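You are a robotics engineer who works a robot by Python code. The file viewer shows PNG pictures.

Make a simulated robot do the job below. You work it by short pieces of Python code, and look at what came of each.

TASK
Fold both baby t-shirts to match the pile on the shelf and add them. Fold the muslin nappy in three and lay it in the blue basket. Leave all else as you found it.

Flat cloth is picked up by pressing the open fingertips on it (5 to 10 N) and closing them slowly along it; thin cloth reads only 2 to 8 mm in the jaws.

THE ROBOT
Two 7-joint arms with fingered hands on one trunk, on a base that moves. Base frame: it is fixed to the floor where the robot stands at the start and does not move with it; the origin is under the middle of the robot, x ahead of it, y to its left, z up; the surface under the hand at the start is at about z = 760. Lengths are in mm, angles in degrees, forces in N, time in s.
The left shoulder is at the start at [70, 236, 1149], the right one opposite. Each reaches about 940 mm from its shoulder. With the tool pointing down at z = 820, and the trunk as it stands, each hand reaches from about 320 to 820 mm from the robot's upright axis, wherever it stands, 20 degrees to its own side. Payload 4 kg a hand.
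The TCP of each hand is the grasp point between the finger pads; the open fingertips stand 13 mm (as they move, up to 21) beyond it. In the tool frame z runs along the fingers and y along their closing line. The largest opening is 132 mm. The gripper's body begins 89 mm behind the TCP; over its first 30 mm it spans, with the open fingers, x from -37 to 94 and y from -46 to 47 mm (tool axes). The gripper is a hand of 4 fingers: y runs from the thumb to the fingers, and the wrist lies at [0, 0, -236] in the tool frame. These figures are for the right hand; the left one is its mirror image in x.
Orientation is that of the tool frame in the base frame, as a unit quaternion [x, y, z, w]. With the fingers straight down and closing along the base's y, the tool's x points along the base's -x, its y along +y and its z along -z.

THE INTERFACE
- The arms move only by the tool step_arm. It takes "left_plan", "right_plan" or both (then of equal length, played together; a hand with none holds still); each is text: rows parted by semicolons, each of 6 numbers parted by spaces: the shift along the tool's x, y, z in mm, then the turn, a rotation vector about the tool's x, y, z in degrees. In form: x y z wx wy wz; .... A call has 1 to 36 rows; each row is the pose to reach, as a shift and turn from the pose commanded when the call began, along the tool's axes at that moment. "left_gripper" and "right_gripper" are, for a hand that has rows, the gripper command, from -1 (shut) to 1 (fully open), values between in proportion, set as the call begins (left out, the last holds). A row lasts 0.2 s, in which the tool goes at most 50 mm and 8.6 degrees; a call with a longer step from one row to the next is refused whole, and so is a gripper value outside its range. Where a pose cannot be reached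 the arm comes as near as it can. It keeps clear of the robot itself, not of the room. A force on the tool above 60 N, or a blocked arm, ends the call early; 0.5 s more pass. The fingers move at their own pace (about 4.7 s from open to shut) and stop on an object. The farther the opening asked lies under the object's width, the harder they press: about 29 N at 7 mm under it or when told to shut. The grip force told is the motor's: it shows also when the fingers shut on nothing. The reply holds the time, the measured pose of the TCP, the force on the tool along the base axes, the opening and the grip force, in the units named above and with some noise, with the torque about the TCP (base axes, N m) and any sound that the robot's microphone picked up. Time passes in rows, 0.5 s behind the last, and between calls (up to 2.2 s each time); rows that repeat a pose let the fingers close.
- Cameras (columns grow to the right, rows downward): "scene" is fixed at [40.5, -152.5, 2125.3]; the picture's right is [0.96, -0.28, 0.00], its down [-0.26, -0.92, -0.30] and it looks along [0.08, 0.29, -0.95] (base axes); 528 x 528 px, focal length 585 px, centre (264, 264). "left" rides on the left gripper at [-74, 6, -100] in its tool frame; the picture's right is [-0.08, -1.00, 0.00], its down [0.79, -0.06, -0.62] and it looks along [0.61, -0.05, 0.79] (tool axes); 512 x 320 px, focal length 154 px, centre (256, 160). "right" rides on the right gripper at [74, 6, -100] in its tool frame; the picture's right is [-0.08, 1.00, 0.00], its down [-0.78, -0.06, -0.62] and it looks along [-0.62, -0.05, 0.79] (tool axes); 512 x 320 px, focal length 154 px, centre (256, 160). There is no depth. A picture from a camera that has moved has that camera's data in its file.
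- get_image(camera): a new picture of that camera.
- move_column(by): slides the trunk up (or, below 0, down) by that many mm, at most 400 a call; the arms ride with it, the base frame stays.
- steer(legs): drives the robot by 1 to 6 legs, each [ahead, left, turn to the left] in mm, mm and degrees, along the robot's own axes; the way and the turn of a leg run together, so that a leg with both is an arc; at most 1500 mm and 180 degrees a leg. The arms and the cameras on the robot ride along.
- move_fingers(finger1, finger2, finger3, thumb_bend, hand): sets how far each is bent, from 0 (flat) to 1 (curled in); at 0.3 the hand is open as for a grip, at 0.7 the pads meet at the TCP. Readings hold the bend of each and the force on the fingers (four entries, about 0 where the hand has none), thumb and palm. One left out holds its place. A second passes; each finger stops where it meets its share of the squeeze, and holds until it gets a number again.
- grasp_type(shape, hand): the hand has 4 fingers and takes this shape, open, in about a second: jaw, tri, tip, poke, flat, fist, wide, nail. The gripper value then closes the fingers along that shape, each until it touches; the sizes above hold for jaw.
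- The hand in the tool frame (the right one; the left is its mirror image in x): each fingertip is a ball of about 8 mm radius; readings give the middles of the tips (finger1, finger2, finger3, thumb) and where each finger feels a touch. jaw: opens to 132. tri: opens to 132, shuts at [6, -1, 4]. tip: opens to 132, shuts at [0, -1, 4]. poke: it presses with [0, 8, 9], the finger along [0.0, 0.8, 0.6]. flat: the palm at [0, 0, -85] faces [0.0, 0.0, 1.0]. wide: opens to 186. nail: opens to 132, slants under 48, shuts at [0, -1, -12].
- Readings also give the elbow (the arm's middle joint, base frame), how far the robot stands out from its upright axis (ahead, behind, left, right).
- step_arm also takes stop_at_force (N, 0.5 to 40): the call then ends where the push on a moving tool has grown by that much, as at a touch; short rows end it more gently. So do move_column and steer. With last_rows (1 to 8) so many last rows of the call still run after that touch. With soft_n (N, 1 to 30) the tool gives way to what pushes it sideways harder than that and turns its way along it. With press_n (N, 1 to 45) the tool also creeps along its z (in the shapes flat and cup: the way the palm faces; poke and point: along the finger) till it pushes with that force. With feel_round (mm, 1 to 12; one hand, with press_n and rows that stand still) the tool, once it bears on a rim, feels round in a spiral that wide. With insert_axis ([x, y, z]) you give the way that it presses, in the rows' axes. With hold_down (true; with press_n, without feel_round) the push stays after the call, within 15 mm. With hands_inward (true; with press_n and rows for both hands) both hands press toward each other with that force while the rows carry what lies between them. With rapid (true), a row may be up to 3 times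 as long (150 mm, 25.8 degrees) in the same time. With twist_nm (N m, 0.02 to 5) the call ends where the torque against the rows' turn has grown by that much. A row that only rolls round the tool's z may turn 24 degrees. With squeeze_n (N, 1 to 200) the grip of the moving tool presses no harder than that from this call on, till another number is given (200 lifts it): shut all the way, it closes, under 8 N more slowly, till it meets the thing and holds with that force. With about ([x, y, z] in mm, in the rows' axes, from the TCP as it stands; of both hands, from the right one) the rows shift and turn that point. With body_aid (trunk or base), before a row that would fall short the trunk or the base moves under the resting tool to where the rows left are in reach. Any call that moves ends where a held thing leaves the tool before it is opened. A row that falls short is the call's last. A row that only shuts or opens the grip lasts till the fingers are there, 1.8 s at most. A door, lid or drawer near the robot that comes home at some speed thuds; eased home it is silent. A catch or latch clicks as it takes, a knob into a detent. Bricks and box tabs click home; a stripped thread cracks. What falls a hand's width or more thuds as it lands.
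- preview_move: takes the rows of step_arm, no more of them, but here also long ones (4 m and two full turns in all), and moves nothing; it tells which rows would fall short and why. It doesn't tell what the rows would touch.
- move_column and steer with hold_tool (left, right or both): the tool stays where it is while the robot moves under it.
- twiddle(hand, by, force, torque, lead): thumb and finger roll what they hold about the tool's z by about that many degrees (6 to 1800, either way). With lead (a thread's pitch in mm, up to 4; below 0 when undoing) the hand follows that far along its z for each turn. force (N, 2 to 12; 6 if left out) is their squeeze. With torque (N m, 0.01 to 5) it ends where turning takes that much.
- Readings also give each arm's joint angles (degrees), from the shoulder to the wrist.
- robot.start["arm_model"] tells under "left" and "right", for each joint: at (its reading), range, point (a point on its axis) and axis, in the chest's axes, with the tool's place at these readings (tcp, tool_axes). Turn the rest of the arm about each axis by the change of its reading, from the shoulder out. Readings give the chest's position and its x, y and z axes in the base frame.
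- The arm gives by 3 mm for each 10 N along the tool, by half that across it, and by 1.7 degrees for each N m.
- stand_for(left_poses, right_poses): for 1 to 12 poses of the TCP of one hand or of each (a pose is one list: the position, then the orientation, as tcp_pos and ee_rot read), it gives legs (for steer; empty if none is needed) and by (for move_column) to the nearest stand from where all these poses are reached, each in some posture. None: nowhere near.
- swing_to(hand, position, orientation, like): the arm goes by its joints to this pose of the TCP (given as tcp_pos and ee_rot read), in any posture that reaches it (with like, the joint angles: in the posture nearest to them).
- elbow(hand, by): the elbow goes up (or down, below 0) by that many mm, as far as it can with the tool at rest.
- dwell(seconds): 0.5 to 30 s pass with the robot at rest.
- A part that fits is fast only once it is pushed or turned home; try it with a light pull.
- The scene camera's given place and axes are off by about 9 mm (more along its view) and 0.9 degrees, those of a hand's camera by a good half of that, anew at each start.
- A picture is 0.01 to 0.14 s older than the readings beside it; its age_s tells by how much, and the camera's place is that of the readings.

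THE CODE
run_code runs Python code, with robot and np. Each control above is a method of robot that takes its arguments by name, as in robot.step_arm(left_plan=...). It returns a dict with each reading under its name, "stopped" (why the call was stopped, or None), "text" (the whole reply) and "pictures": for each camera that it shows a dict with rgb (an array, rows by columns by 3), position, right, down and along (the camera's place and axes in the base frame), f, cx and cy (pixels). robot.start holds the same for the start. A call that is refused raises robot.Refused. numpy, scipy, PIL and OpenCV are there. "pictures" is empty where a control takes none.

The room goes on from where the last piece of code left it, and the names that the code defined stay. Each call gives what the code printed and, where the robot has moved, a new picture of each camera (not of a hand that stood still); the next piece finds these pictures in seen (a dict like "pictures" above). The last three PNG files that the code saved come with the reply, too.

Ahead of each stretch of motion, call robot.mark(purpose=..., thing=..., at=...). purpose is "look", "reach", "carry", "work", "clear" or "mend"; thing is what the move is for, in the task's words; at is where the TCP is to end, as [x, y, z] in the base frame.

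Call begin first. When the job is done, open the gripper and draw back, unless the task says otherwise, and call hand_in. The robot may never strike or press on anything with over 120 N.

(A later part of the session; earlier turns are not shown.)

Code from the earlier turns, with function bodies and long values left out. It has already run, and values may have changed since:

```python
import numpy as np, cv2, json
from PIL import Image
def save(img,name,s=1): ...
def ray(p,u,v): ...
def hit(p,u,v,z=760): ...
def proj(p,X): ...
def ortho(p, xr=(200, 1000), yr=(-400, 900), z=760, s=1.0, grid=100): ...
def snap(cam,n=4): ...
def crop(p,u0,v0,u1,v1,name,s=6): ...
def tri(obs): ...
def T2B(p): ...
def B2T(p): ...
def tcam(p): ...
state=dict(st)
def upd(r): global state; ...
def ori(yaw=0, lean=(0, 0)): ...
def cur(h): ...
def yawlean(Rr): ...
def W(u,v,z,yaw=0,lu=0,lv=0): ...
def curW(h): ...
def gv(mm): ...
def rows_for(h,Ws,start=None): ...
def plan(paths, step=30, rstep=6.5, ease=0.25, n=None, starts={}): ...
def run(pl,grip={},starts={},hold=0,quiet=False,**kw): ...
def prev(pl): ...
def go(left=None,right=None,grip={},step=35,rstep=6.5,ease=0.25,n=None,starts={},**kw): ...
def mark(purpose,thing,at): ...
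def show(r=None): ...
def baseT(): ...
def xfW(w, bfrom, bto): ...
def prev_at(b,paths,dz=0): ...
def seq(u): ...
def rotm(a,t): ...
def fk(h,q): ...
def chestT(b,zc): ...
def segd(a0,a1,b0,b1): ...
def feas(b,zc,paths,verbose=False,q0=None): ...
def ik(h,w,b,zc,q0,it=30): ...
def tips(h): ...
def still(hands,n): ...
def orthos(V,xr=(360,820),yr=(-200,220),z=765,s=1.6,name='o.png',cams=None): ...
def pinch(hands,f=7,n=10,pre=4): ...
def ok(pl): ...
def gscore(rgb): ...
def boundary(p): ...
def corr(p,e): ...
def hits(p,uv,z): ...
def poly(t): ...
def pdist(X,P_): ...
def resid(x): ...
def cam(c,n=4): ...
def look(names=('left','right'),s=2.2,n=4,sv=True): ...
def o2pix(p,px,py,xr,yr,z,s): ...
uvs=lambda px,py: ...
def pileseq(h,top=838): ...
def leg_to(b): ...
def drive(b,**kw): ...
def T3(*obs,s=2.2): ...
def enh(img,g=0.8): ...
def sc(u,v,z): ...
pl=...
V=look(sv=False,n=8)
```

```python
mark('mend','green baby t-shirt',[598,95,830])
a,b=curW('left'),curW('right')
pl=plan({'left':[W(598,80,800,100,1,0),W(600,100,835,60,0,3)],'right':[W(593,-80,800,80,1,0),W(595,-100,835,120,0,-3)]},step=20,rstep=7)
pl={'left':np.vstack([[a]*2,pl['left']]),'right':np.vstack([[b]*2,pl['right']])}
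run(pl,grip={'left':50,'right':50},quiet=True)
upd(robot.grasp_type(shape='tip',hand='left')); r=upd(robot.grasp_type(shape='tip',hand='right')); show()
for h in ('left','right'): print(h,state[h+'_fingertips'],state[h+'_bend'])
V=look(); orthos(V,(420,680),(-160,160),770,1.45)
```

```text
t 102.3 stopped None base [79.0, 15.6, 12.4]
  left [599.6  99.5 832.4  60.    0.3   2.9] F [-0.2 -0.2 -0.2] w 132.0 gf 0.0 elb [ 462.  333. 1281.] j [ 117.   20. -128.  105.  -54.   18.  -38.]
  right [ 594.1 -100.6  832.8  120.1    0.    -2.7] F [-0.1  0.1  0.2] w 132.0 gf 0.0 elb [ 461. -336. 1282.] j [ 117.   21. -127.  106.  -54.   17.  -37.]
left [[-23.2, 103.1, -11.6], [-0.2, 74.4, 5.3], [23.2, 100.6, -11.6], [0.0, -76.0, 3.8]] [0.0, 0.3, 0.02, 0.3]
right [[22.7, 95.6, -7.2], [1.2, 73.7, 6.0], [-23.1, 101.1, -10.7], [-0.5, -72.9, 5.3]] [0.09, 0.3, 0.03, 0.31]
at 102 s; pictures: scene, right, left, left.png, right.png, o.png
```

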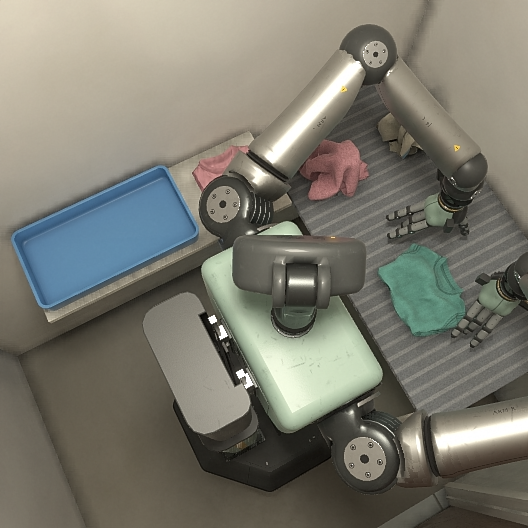

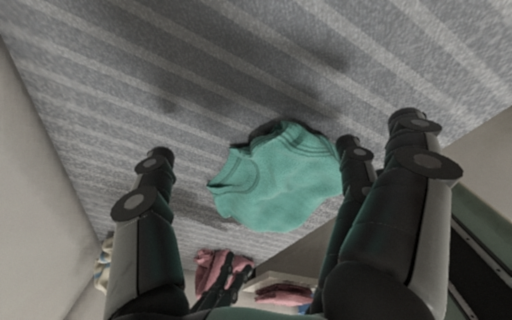

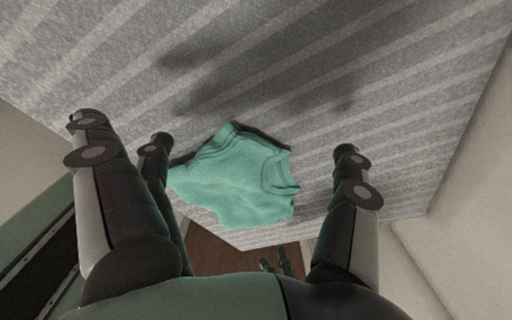

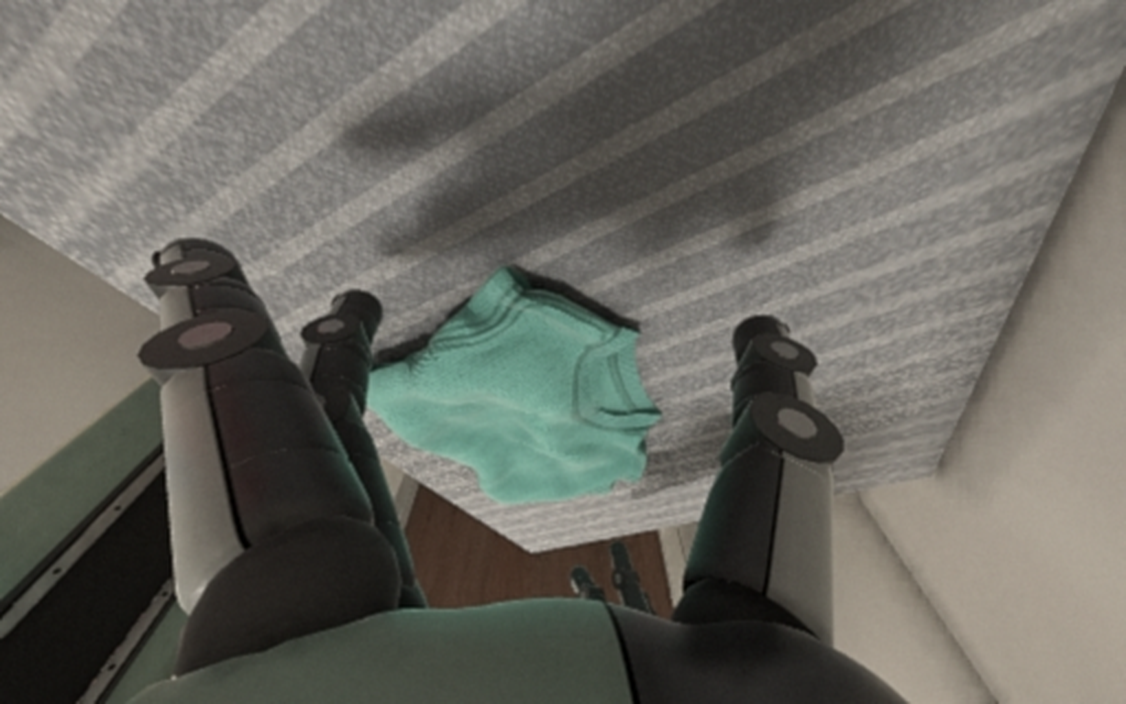

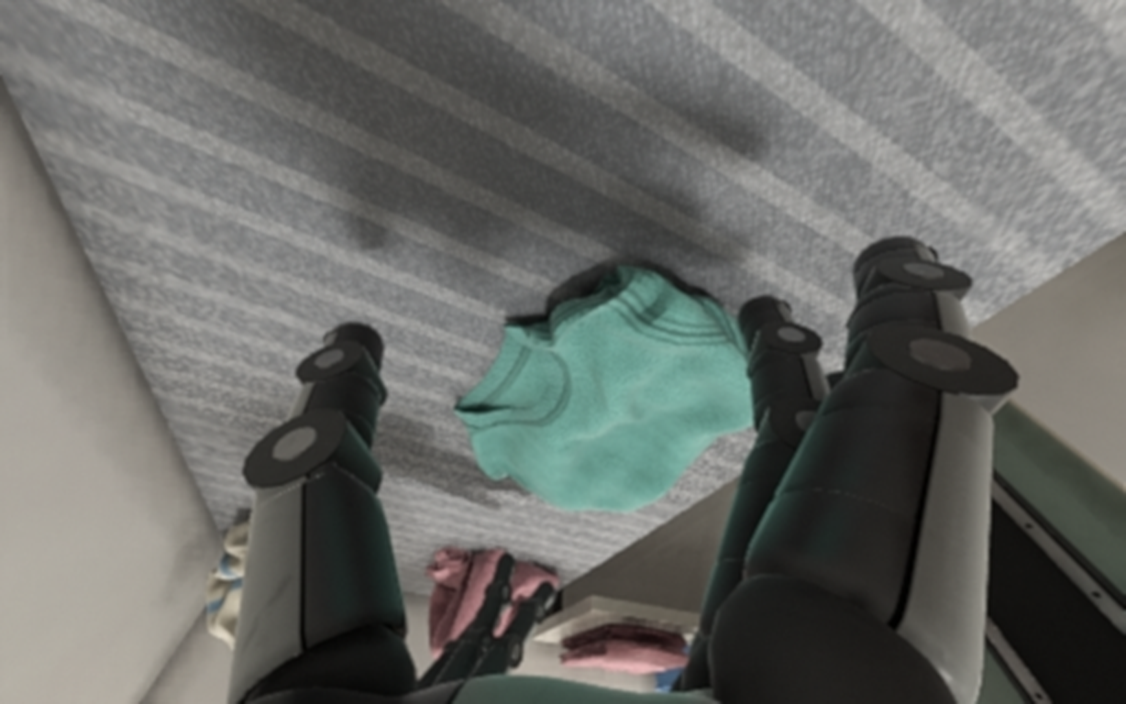

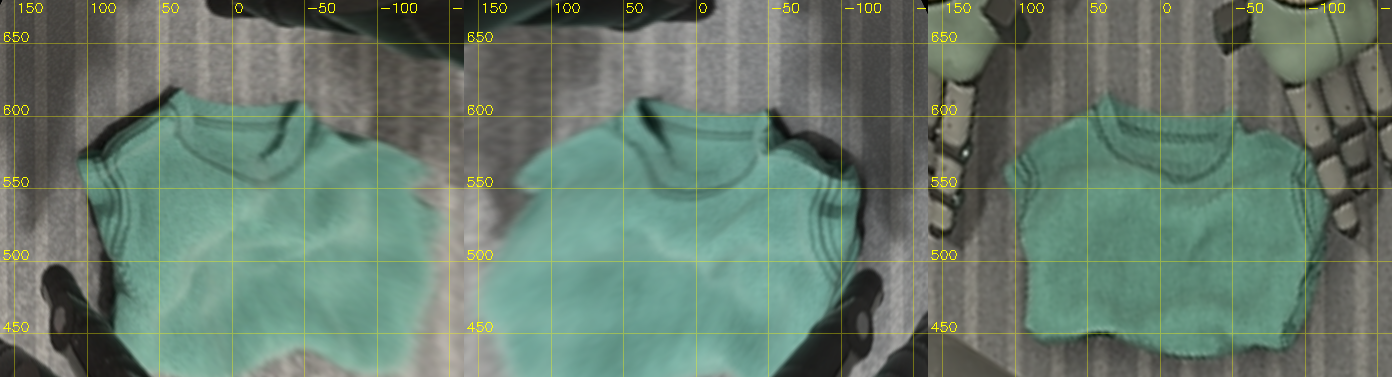

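```python
def leanto(yaw,thumbdown=2.0,extra=(0,0)):
    # lean so that the thumb tip is lowered (wrist toward the thumb side)
    y=np.array([-np.sin(np.radians(yaw)),np.cos(np.radians(yaw))]); return tuple(-y*thumbdown+np.array(extra))
pl=plan({'left':[W(582,80,825,40,0,0),W(579,74,785,31,*leanto(31,3))],'right':[W(572,-81,825,143,0,0),W(568,-76,785,153,*leanto(153,3))]},n=16)
if ok(pl):
    mark('mend','green baby t-shirt',[579,74,778])
    run(pl,grip={'left':32,'right':32},quiet=False)
    V=look()
```

```text
t 106.0 stopped None base [79.0, 15.6, 12.4]
  left [579.2  73.6 784.9  31.    1.4  -2.8] F [ 0.2 -0.1  0.4] w 31.8 gf 0.1 elb [ 483.  275. 1260.] j [ 112.   11. -130.  102.  -54.   16.  -61.]
  right [568.1 -76.  785.  153.    1.5   2.3] F [-0.1 -0.1  0.3] w 32.3 gf 0.0 elb [ 484. -288. 1255.] j [ 111.   13. -128.  105.  -56.   14.  -65.]
["left joints allow a turn about the tool's z of: [120.0, -240.0]", "right joints allow a turn about the tool's z of: [240.0, -110.0]"]
at 106 s; pictures: scene, right, left, left.png, right.png
```

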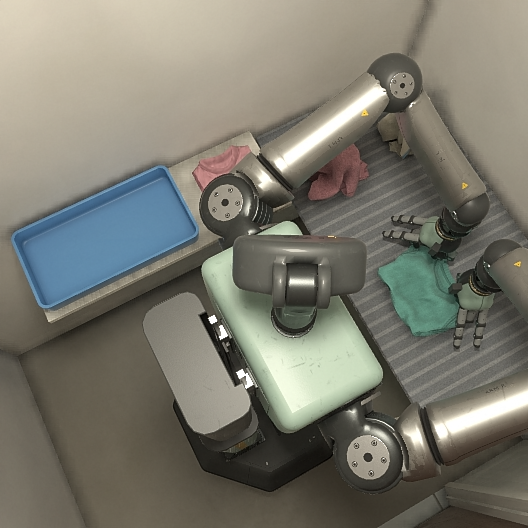

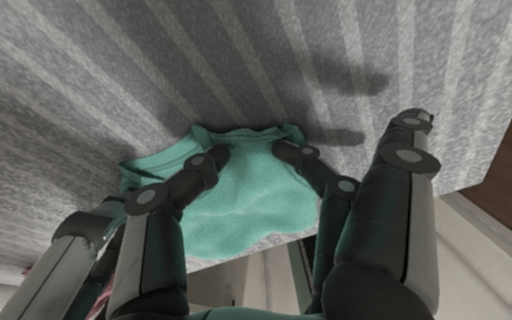

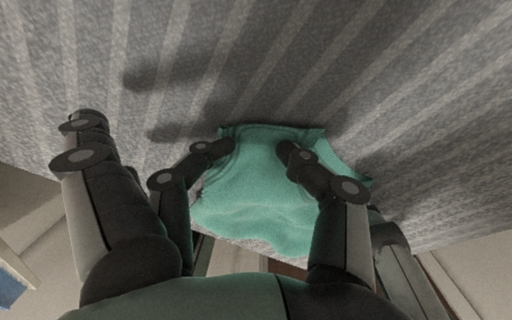

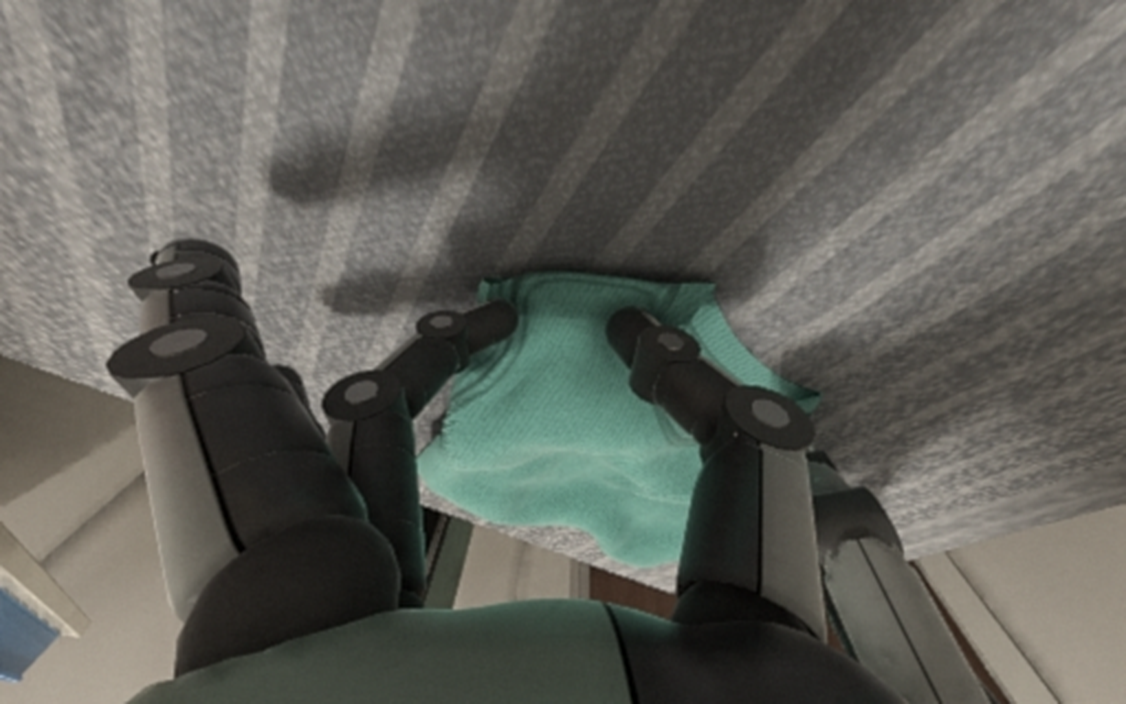

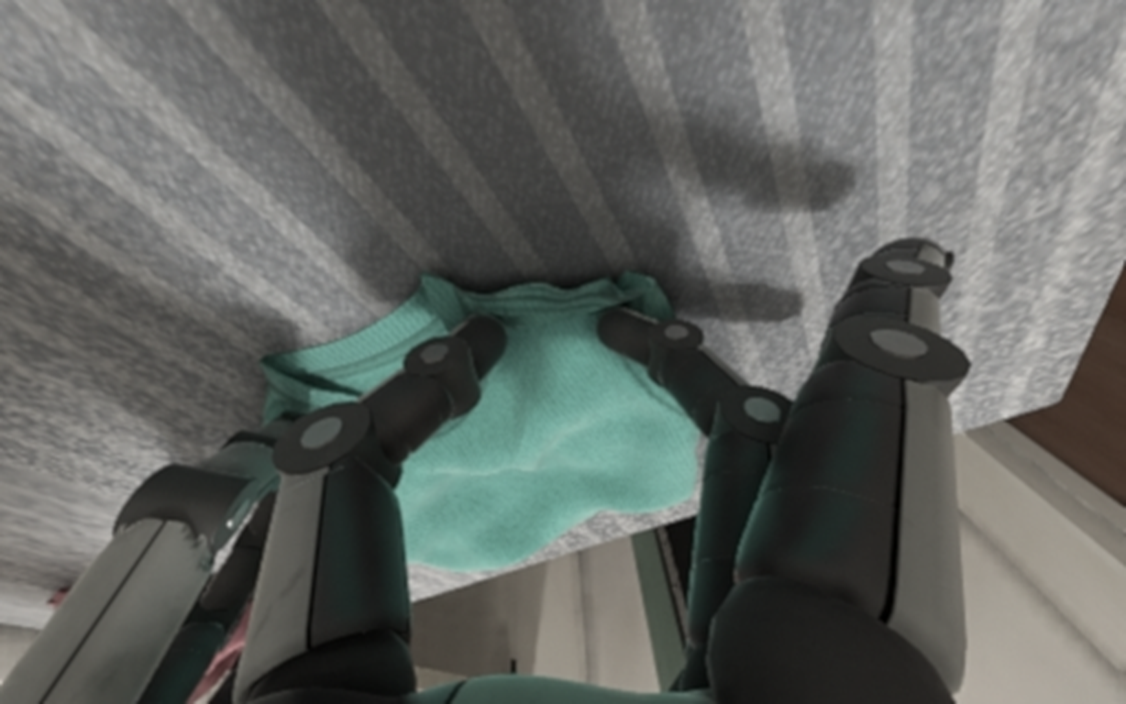

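```python
r=pinch(['left','right'],f=6,n=8,pre=6)
for h in ('left','right'): print(h,state[h+'_fingertips'])
V=look()
```

```text
touch [('left', array([578.7,  73.8, 777.6]), 4.5), ('right', array([567.9, -75.9, 776.9]), 5.6)]
t 112.0 stopped None base [79.0, 15.6, 12.4]
  left [579.5  73.4 776.4  31.1   1.2  -2.6] F [ 1.  -1.7  5.4] w 6.4 gf 29.4 elb [ 485.  276. 1253.] j [ 111.   11. -130.  102.  -54.   14.  -61.]
  right [568.1 -75.6 775.8 153.    1.5   2.1] F [0.1 0.8 6.7] w 3.4 gf 28.9 elb [ 486. -286. 1248.] j [ 110.   12. -128.  104.  -56.   13.  -65.]
["left joints allow a turn about the tool's z of: [120.0, -240.0]", "right joints allow a turn about the tool's z of: [240.0, -110.0]"]
left [[-23.4, 78.9, 2.9], [-0.7, -0.6, 3.8], [23.1, 78.7, 4.2], [0.3, -18.0, 2.2]]
right [[22.9, 78.1, 4.9], [1.2, 10.9, 4.2], [-22.8, 78.1, 3.4], [0.0, -6.7, 3.7]]
at 112 s; pictures: scene, right, left, left.png, right.png
```

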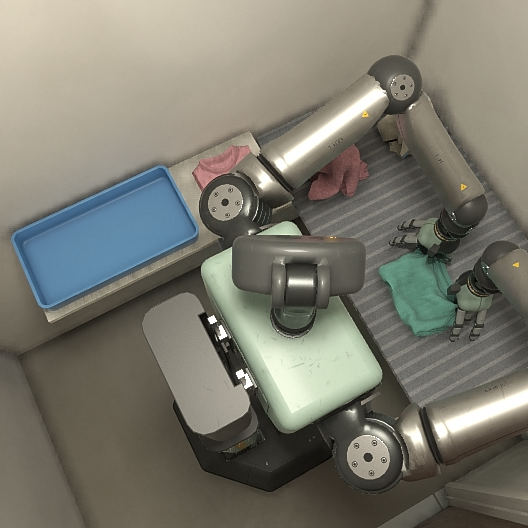

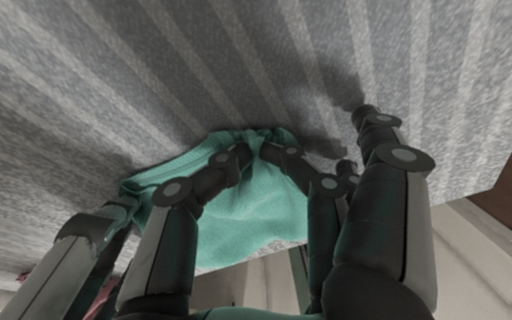

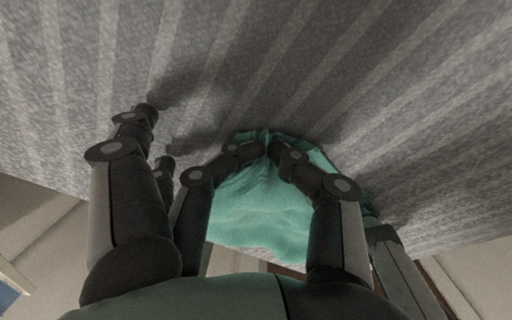

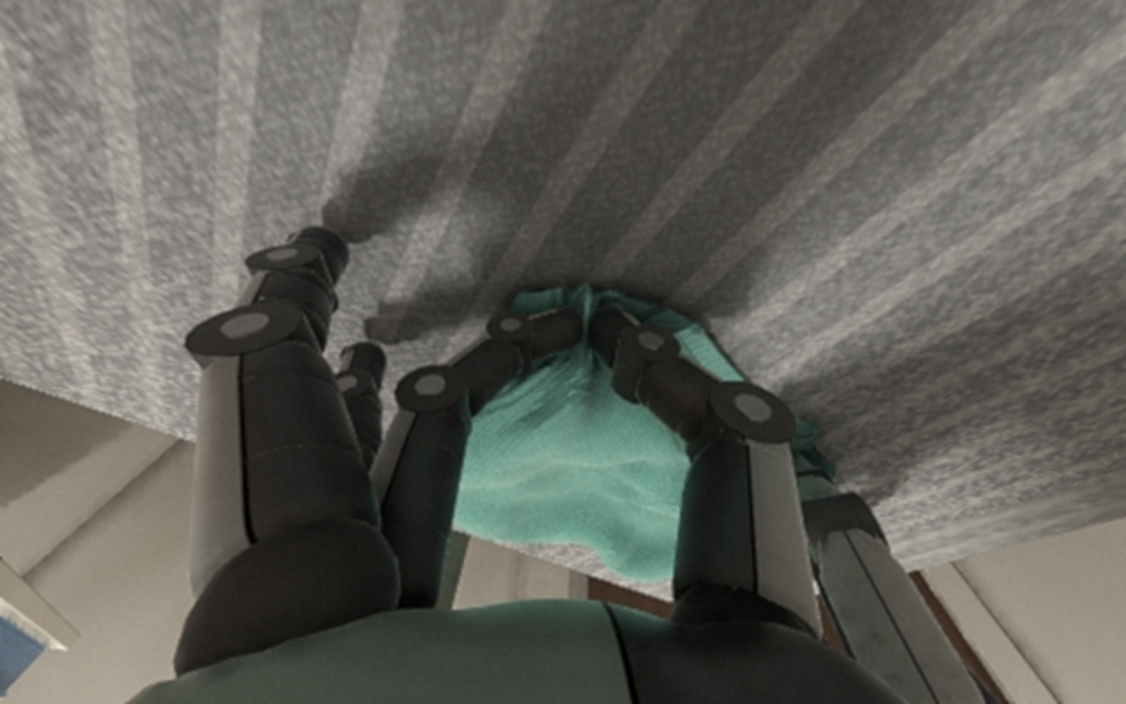

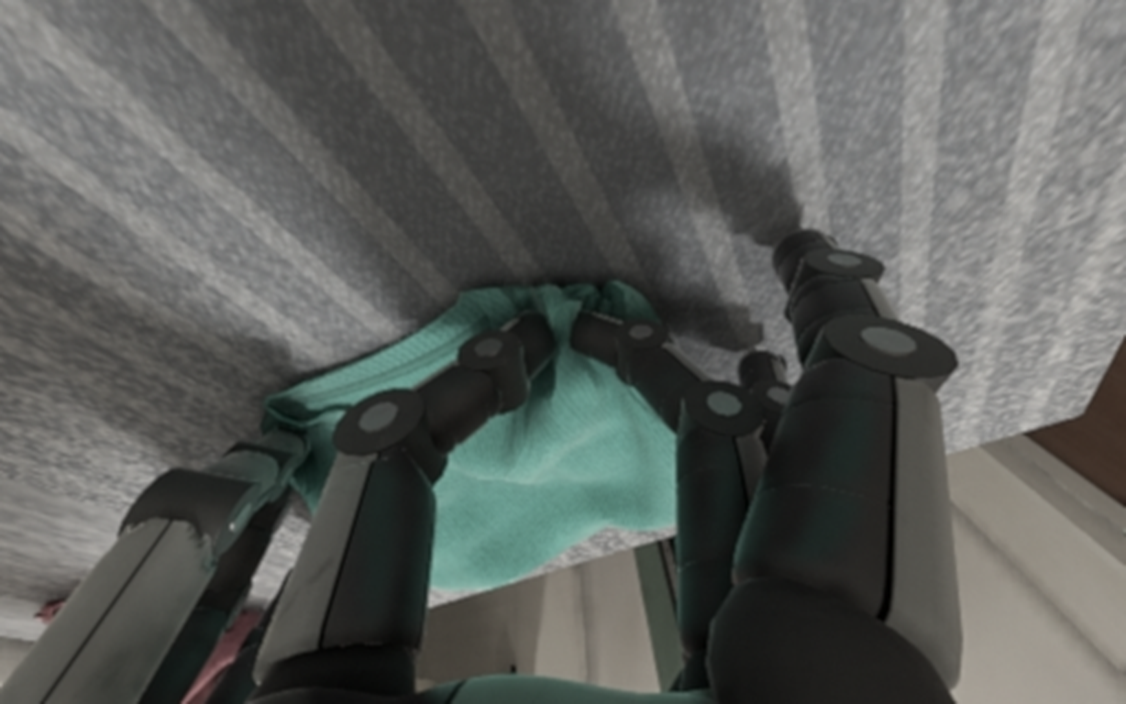

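```python
pl=plan({'left':[W(575,73,850,30,-3,0),W(610,73,1000,25,-22,3),W(730,73,1135,20,-38,5)],'right':[W(570,-74,850,154,-3,0),W(610,-73,1000,157,-22,-3),W(730,-73,1135,160,-38,-5)]},step=28)
if ok(pl):
    mark('mend','green baby t-shirt',[730,73,1135])
    r=run(pl); V=look(('left','right','scene'))
```

```text
t 116.5 stopped None base [79.0, 15.6, 12.4]
  left [ 730.9   73.6 1130.8   19.8  -37.8    5. ] F [-0.7  0.5 -0.9] w 6.6 gf 28.8 elb [ 380.  336. 1395.] j [ 140.   22. -116.  100.  -62.    8.  -81.]
  right [ 728.8  -71.7 1132.2  160.3  -37.8   -4.8] F [-0.   0.4 -0.1] w 3.4 gf 28.8 elb [ 374. -333. 1403.] j [ 142.   21. -118.  101.  -60.    9.  -79.]
["left joints allow a turn about the tool's z of: [100.0, -260.0]", "right joints allow a turn about the tool's z of: [260.0, -100.0]"]
at 117 s; pictures: scene, right, left, left.png, right.png, scene.png
```

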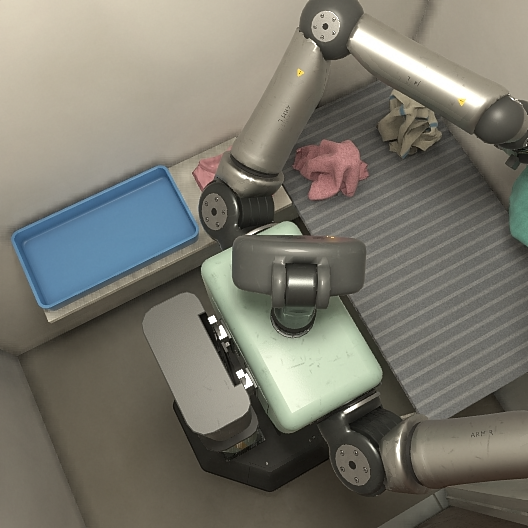

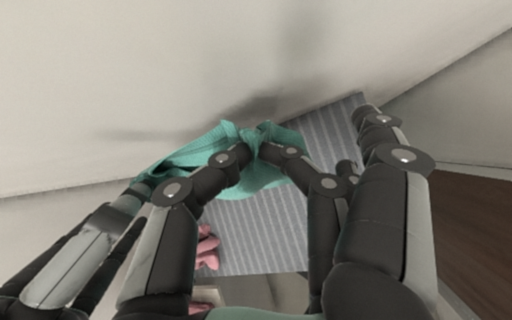

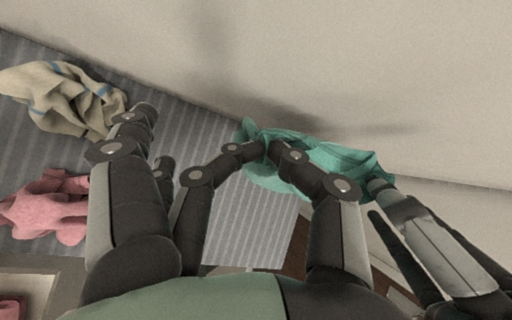

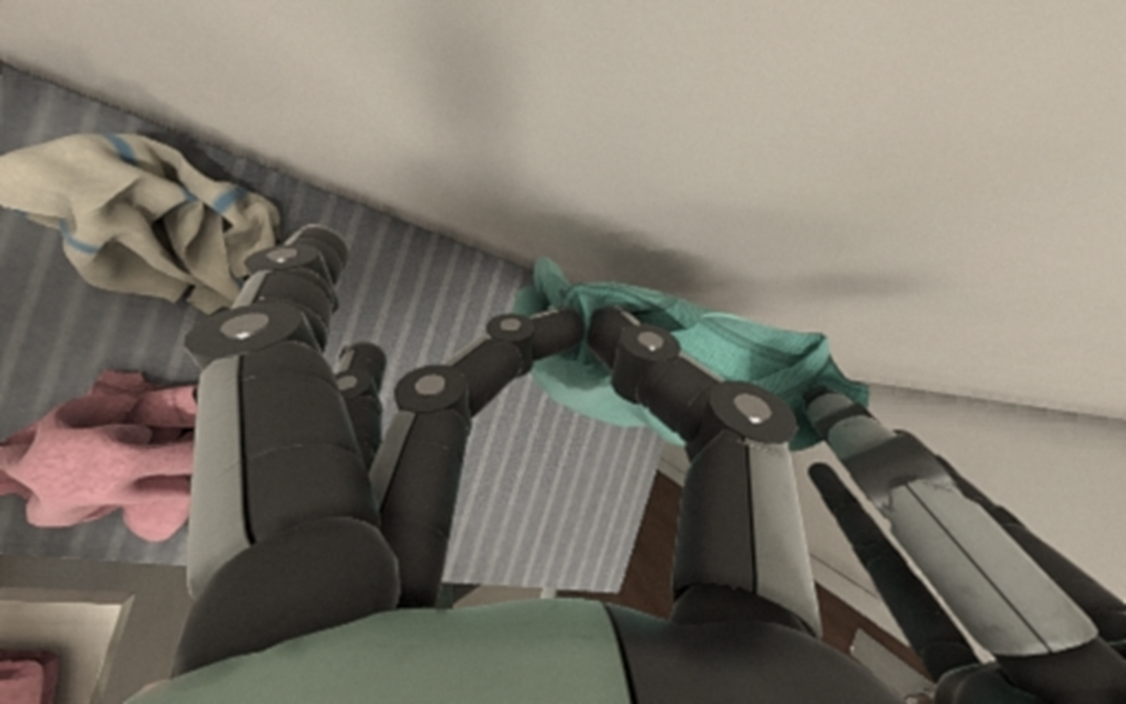

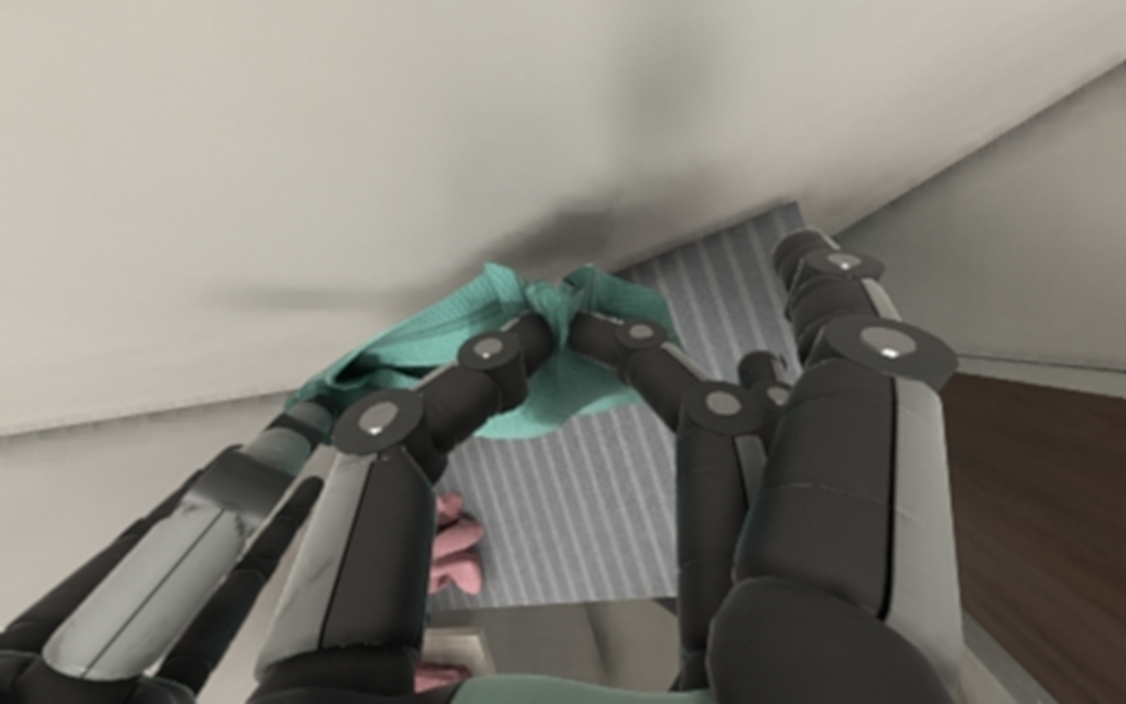

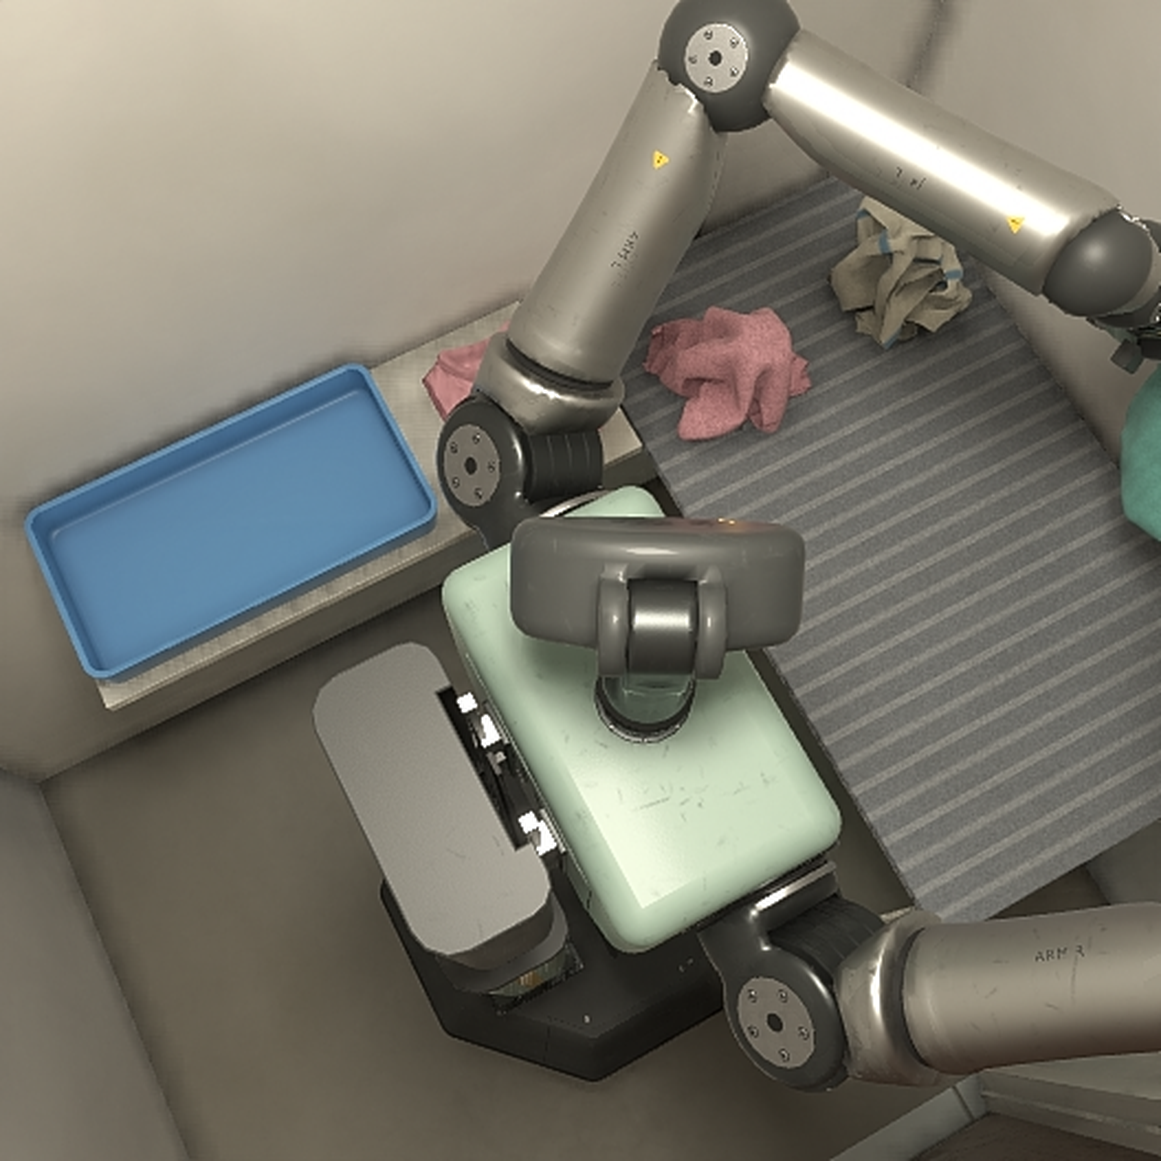

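```python
for px,py in [(1123,500),(1160,540),(1122,430),(1135,385)]:
    print([hit(V['scene'],px/2.2,py/2.2,z) for z in (790,850,900,950,1000)])
V=look(sv=False,n=8)
def ann(c,pts,name,box,s,g=0.7):
    u0,v0,u1,v1=box; im=enh(V[c]['rgb'][v0:v1,u0:u1],g); im=np.array(Image.fromarray(im).resize((int((u1-u0)*s),int((v1-v0)*s)),Image.LANCZOS))
    for P_ in pts:
        uv=(proj(V[c],np.array(P_,float))[0]-[u0,v0])*s
        for i,q in enumerate(uv.reshape(-1,2)):
            cv2.circle(im,(int(q[0]),int(q[1])),4,(255,255,0),1)
    save(im,name)
pts=[[[730,v,z] for z in (1100,1000,900,790)] for v in (-130,0,130)]
ann('left',pts,'c1.png',(200,90,420,240),5.5); ann('right',pts,'c2.png',(110,90,330,240),5.5); ann('scene',pts,'c3.png',(448,130,528,290),6)
```

```text
[array([787.9,  27.1, 790. ]), array([752.8,  18.8, 850. ]), array([723.6,  11.9, 900. ]), array([694.3,   5. , 950. ]), array([ 665.1,   -1.8, 1000. ])]
[array([796.3, -31.1, 790. ]), array([760.8, -36.8, 850. ]), array([731.2, -41.5, 900. ]), array([701.7, -46.2, 950. ]), array([ 672.1,  -50.9, 1000. ])]
[array([836.9,  97.8, 790. ]), array([799.6,  86.4, 850. ]), array([768.6,  76.9, 900. ]), array([737.5,  67.3, 950. ]), array([ 706.4,   57.8, 1000. ])]
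[array([883.2, 137.3, 790. ]), array([843.9, 124.1, 850. ]), array([811.1, 113.1, 900. ]), array([778.3, 102.1, 950. ]), array([ 745.4,   91.1, 1000. ])]
at 118 s; pictures: c1.png, c2.png, c3.png
```

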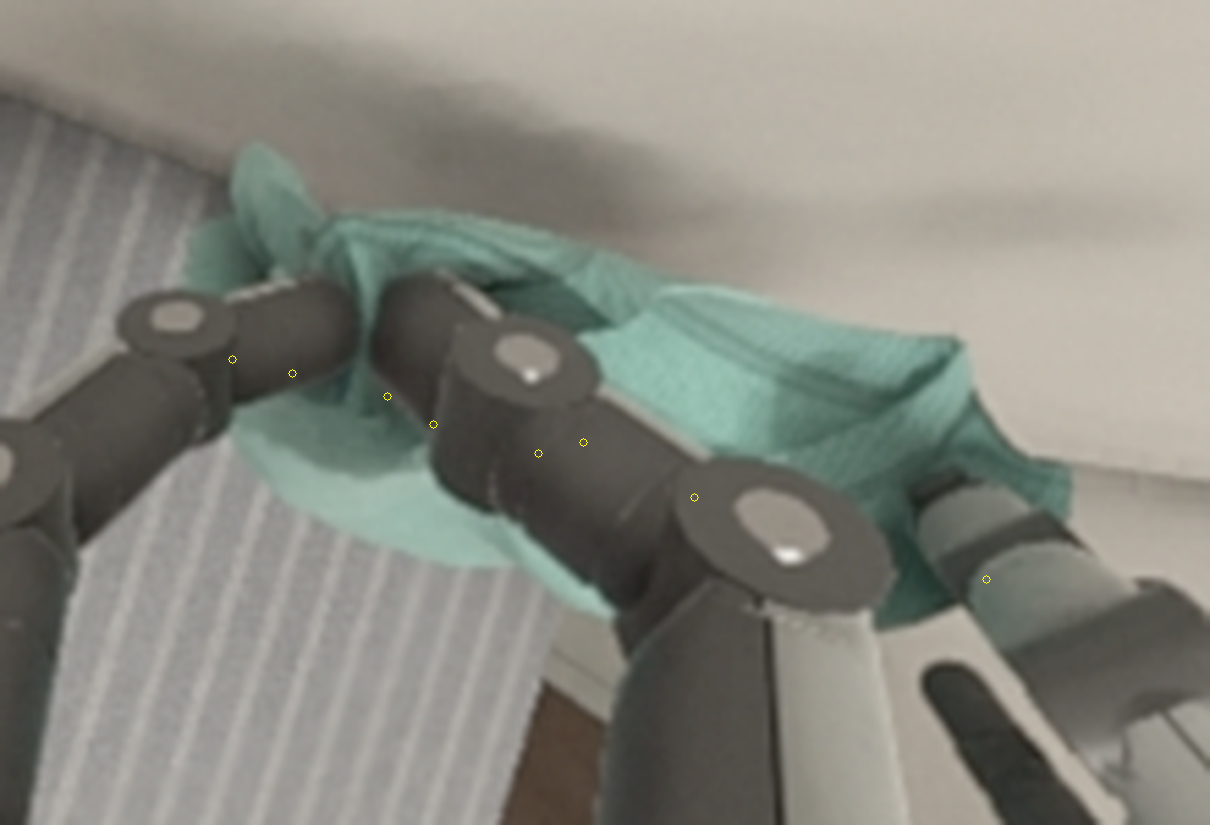

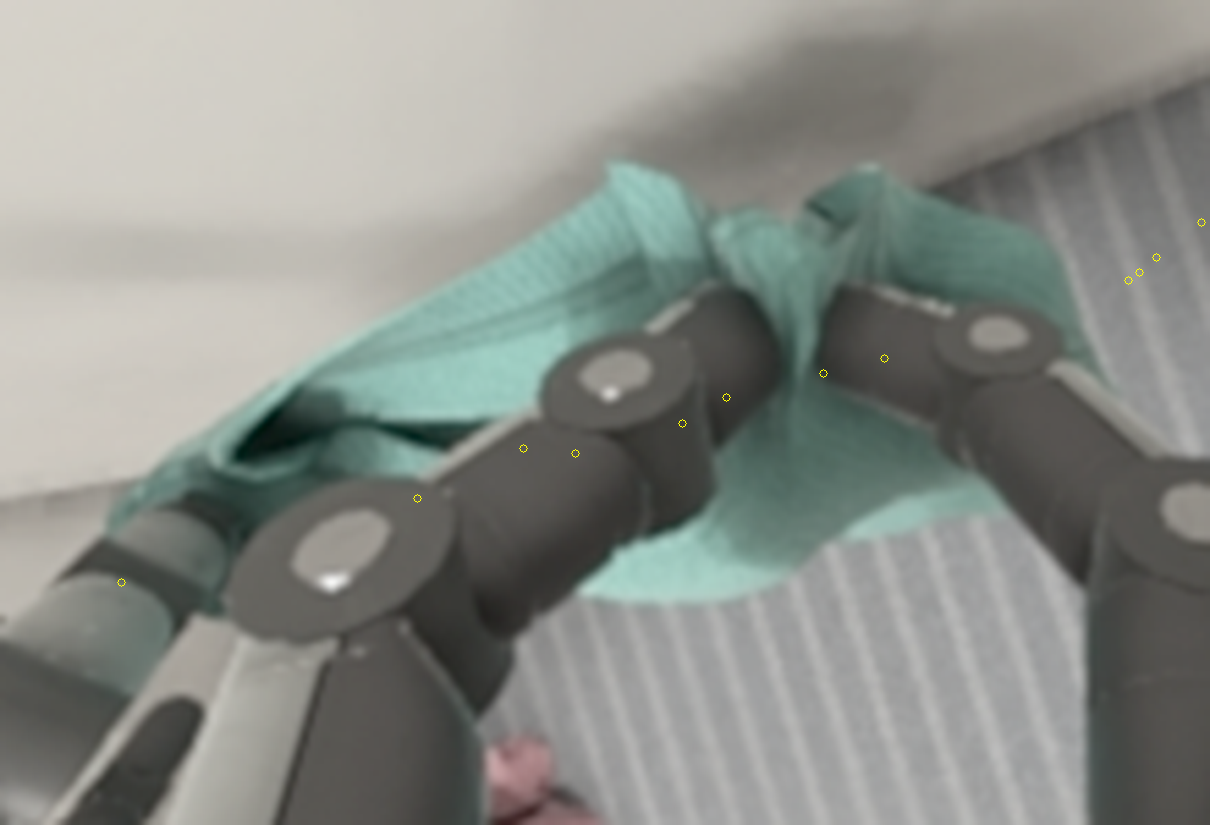

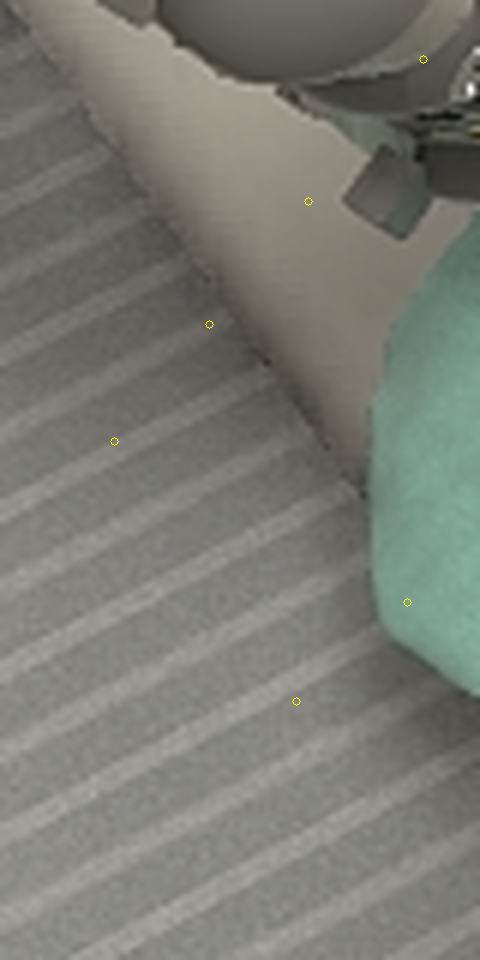

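```python
pts_=[(735,1040,-32,5),(690,950,-24,4),(580,850,-12,3),(480,796,-4,2)]
pl=plan({'left':[W(u,73,z,20,l,lv) for u,z,l,lv in pts_],'right':[W(u,-73,z,160,l,-lv) for u,z,l,lv in pts_]},step=28)
if ok(pl):
    mark('mend','green baby t-shirt',[480,73,796])
    r=run(pl); V=look(); orthos(V,(380,820),(-160,160),772,1.45)
```

```text
t 122.6 stopped None base [79.0, 15.6, 12.4]
  left [480.1  72.1 796.8  19.9  -3.9   2. ] F [0.2 0.1 0.2] w 6.6 gf 29.1 elb [ 472.  319. 1265.] j [ 113.   18. -124.  127.  -56.   -2.  -57.]
  right [481.2 -72.5 795.9 159.8  -4.2  -1.8] F [ 0.7 -0.1  0.6] w 3.4 gf 28.8 elb [ 473. -316. 1268.] j [ 114.   18. -124.  127.  -55.   -2.  -56.]
["left joints allow a turn about the tool's z of: [120.0, -230.0]", "right joints allow a turn about the tool's z of: [230.0, -120.0]"]
at 123 s; pictures: scene, right, left, left.png, right.png, o.png
```

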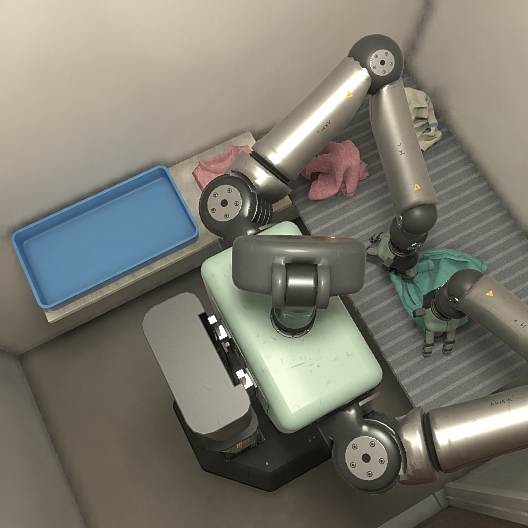

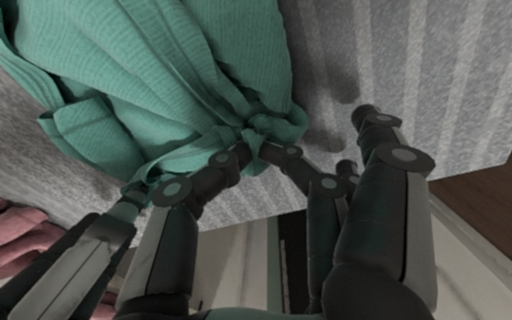

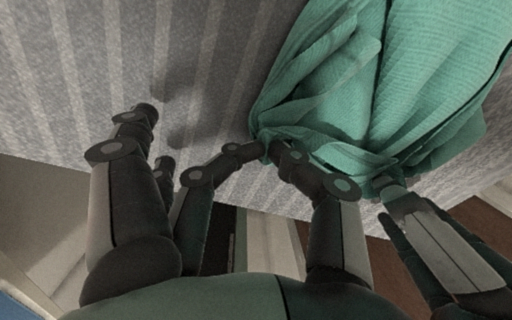

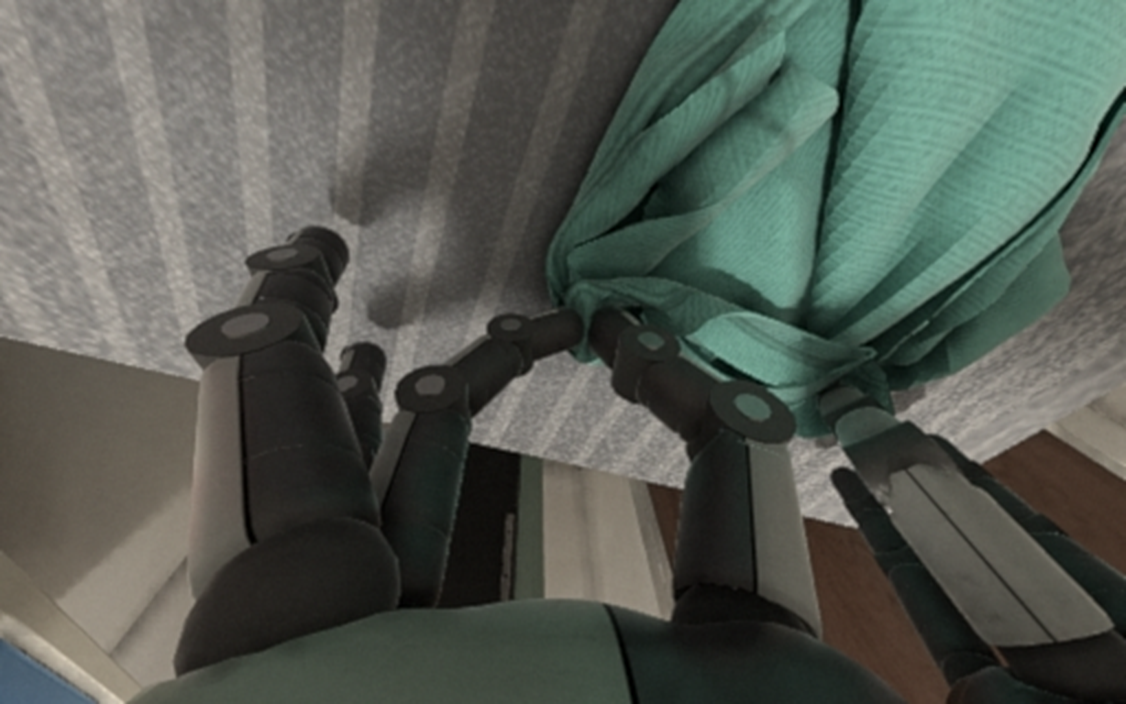

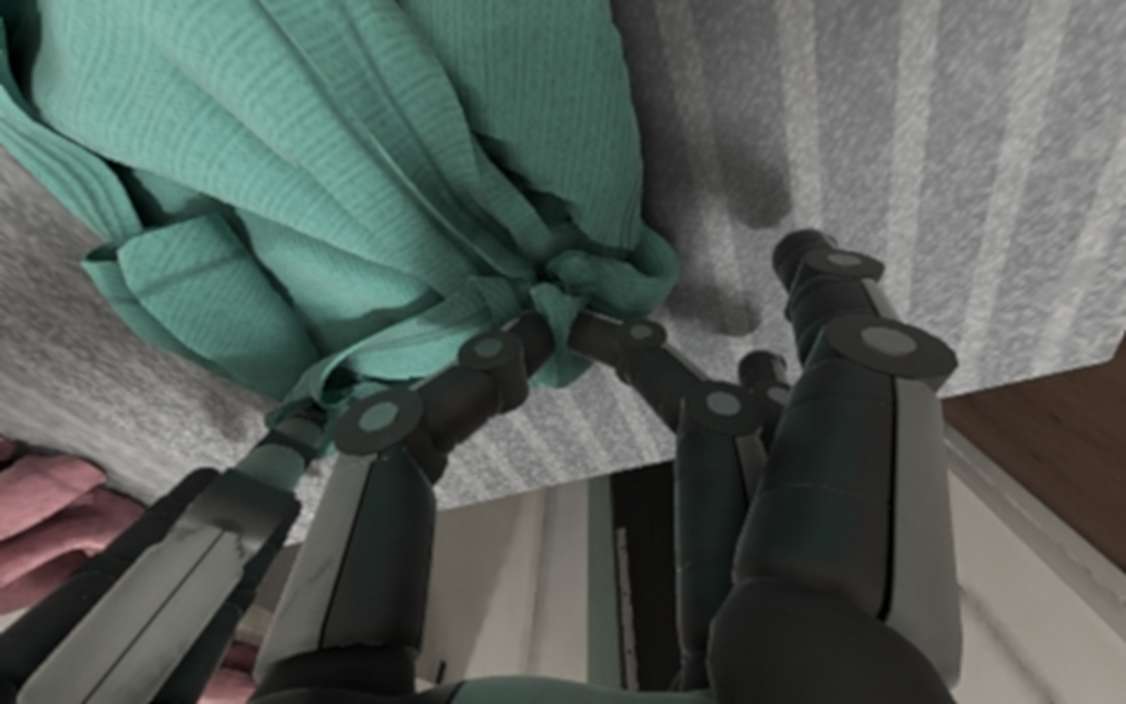

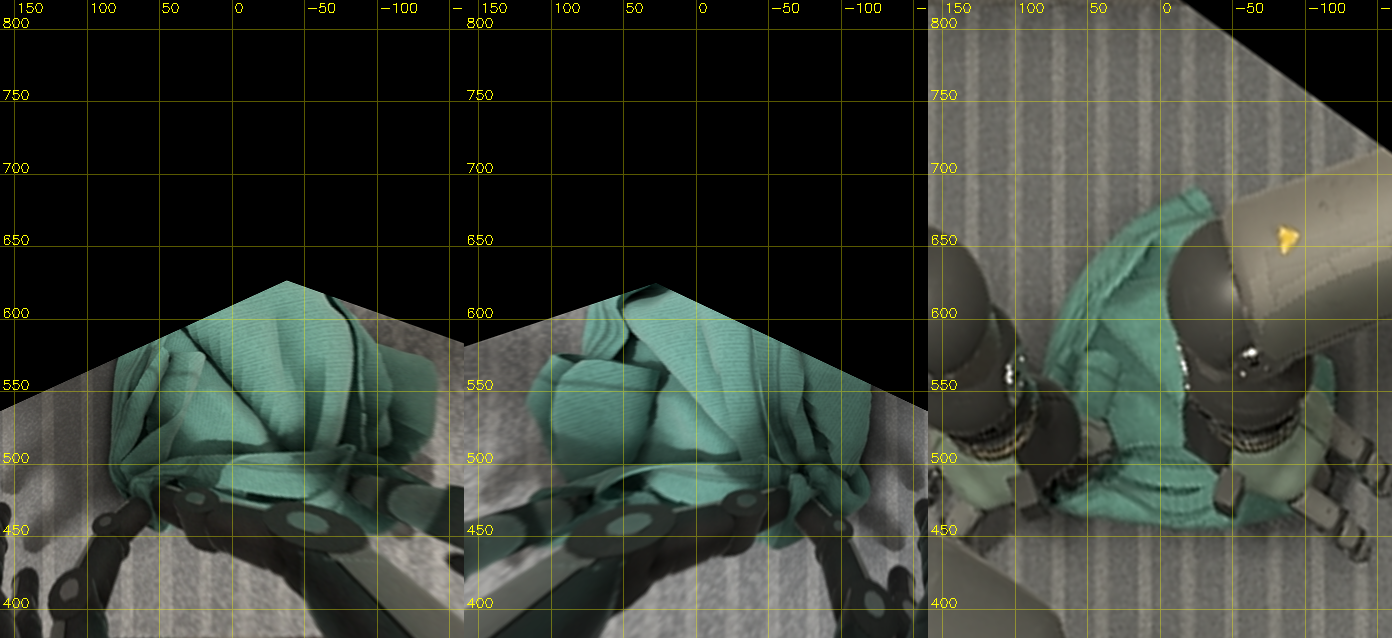

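```python
b=curW('right')
pl=plan({'right':[W(482,-80,825,160,-3,-3),W(540,-115,880,140,0,-6),W(640,-120,880,110,0,-8)]},step=25)
pl={'right':np.vstack([[b]*3,pl['right']])}
if ok(pl):
    mark('mend','green baby t-shirt',[640,-120,880])
    r=run(pl,grip={'right':36}); V=look(('right',)); orthos(V,(400,760),(-190,130),772,2.1,cams=('right','scene'))
```

```text
t 127.0 stopped None base [79.0, 15.6, 12.4]
  left [480.1  72.4 796.3  19.9  -3.9   2. ] F [-0.4 -0.  -0.1] w 6.6 gf 28.8 elb [ 472.  320. 1265.] j [ 113.   18. -124.  128.  -56.   -2.  -57.]
  right [ 640.5 -119.6  879.8  110.1   -0.    -8. ] F [ 0.2  0.2 -0.1] w 37.0 gf 0.0 elb [ 451. -371. 1277.] j [ 116.   27. -122.   98.  -60.   23.  -39.]
["right joints allow a turn about the tool's z of: [220.0, -140.0]"]
at 128 s; pictures: scene, right, right.png, o.png
```

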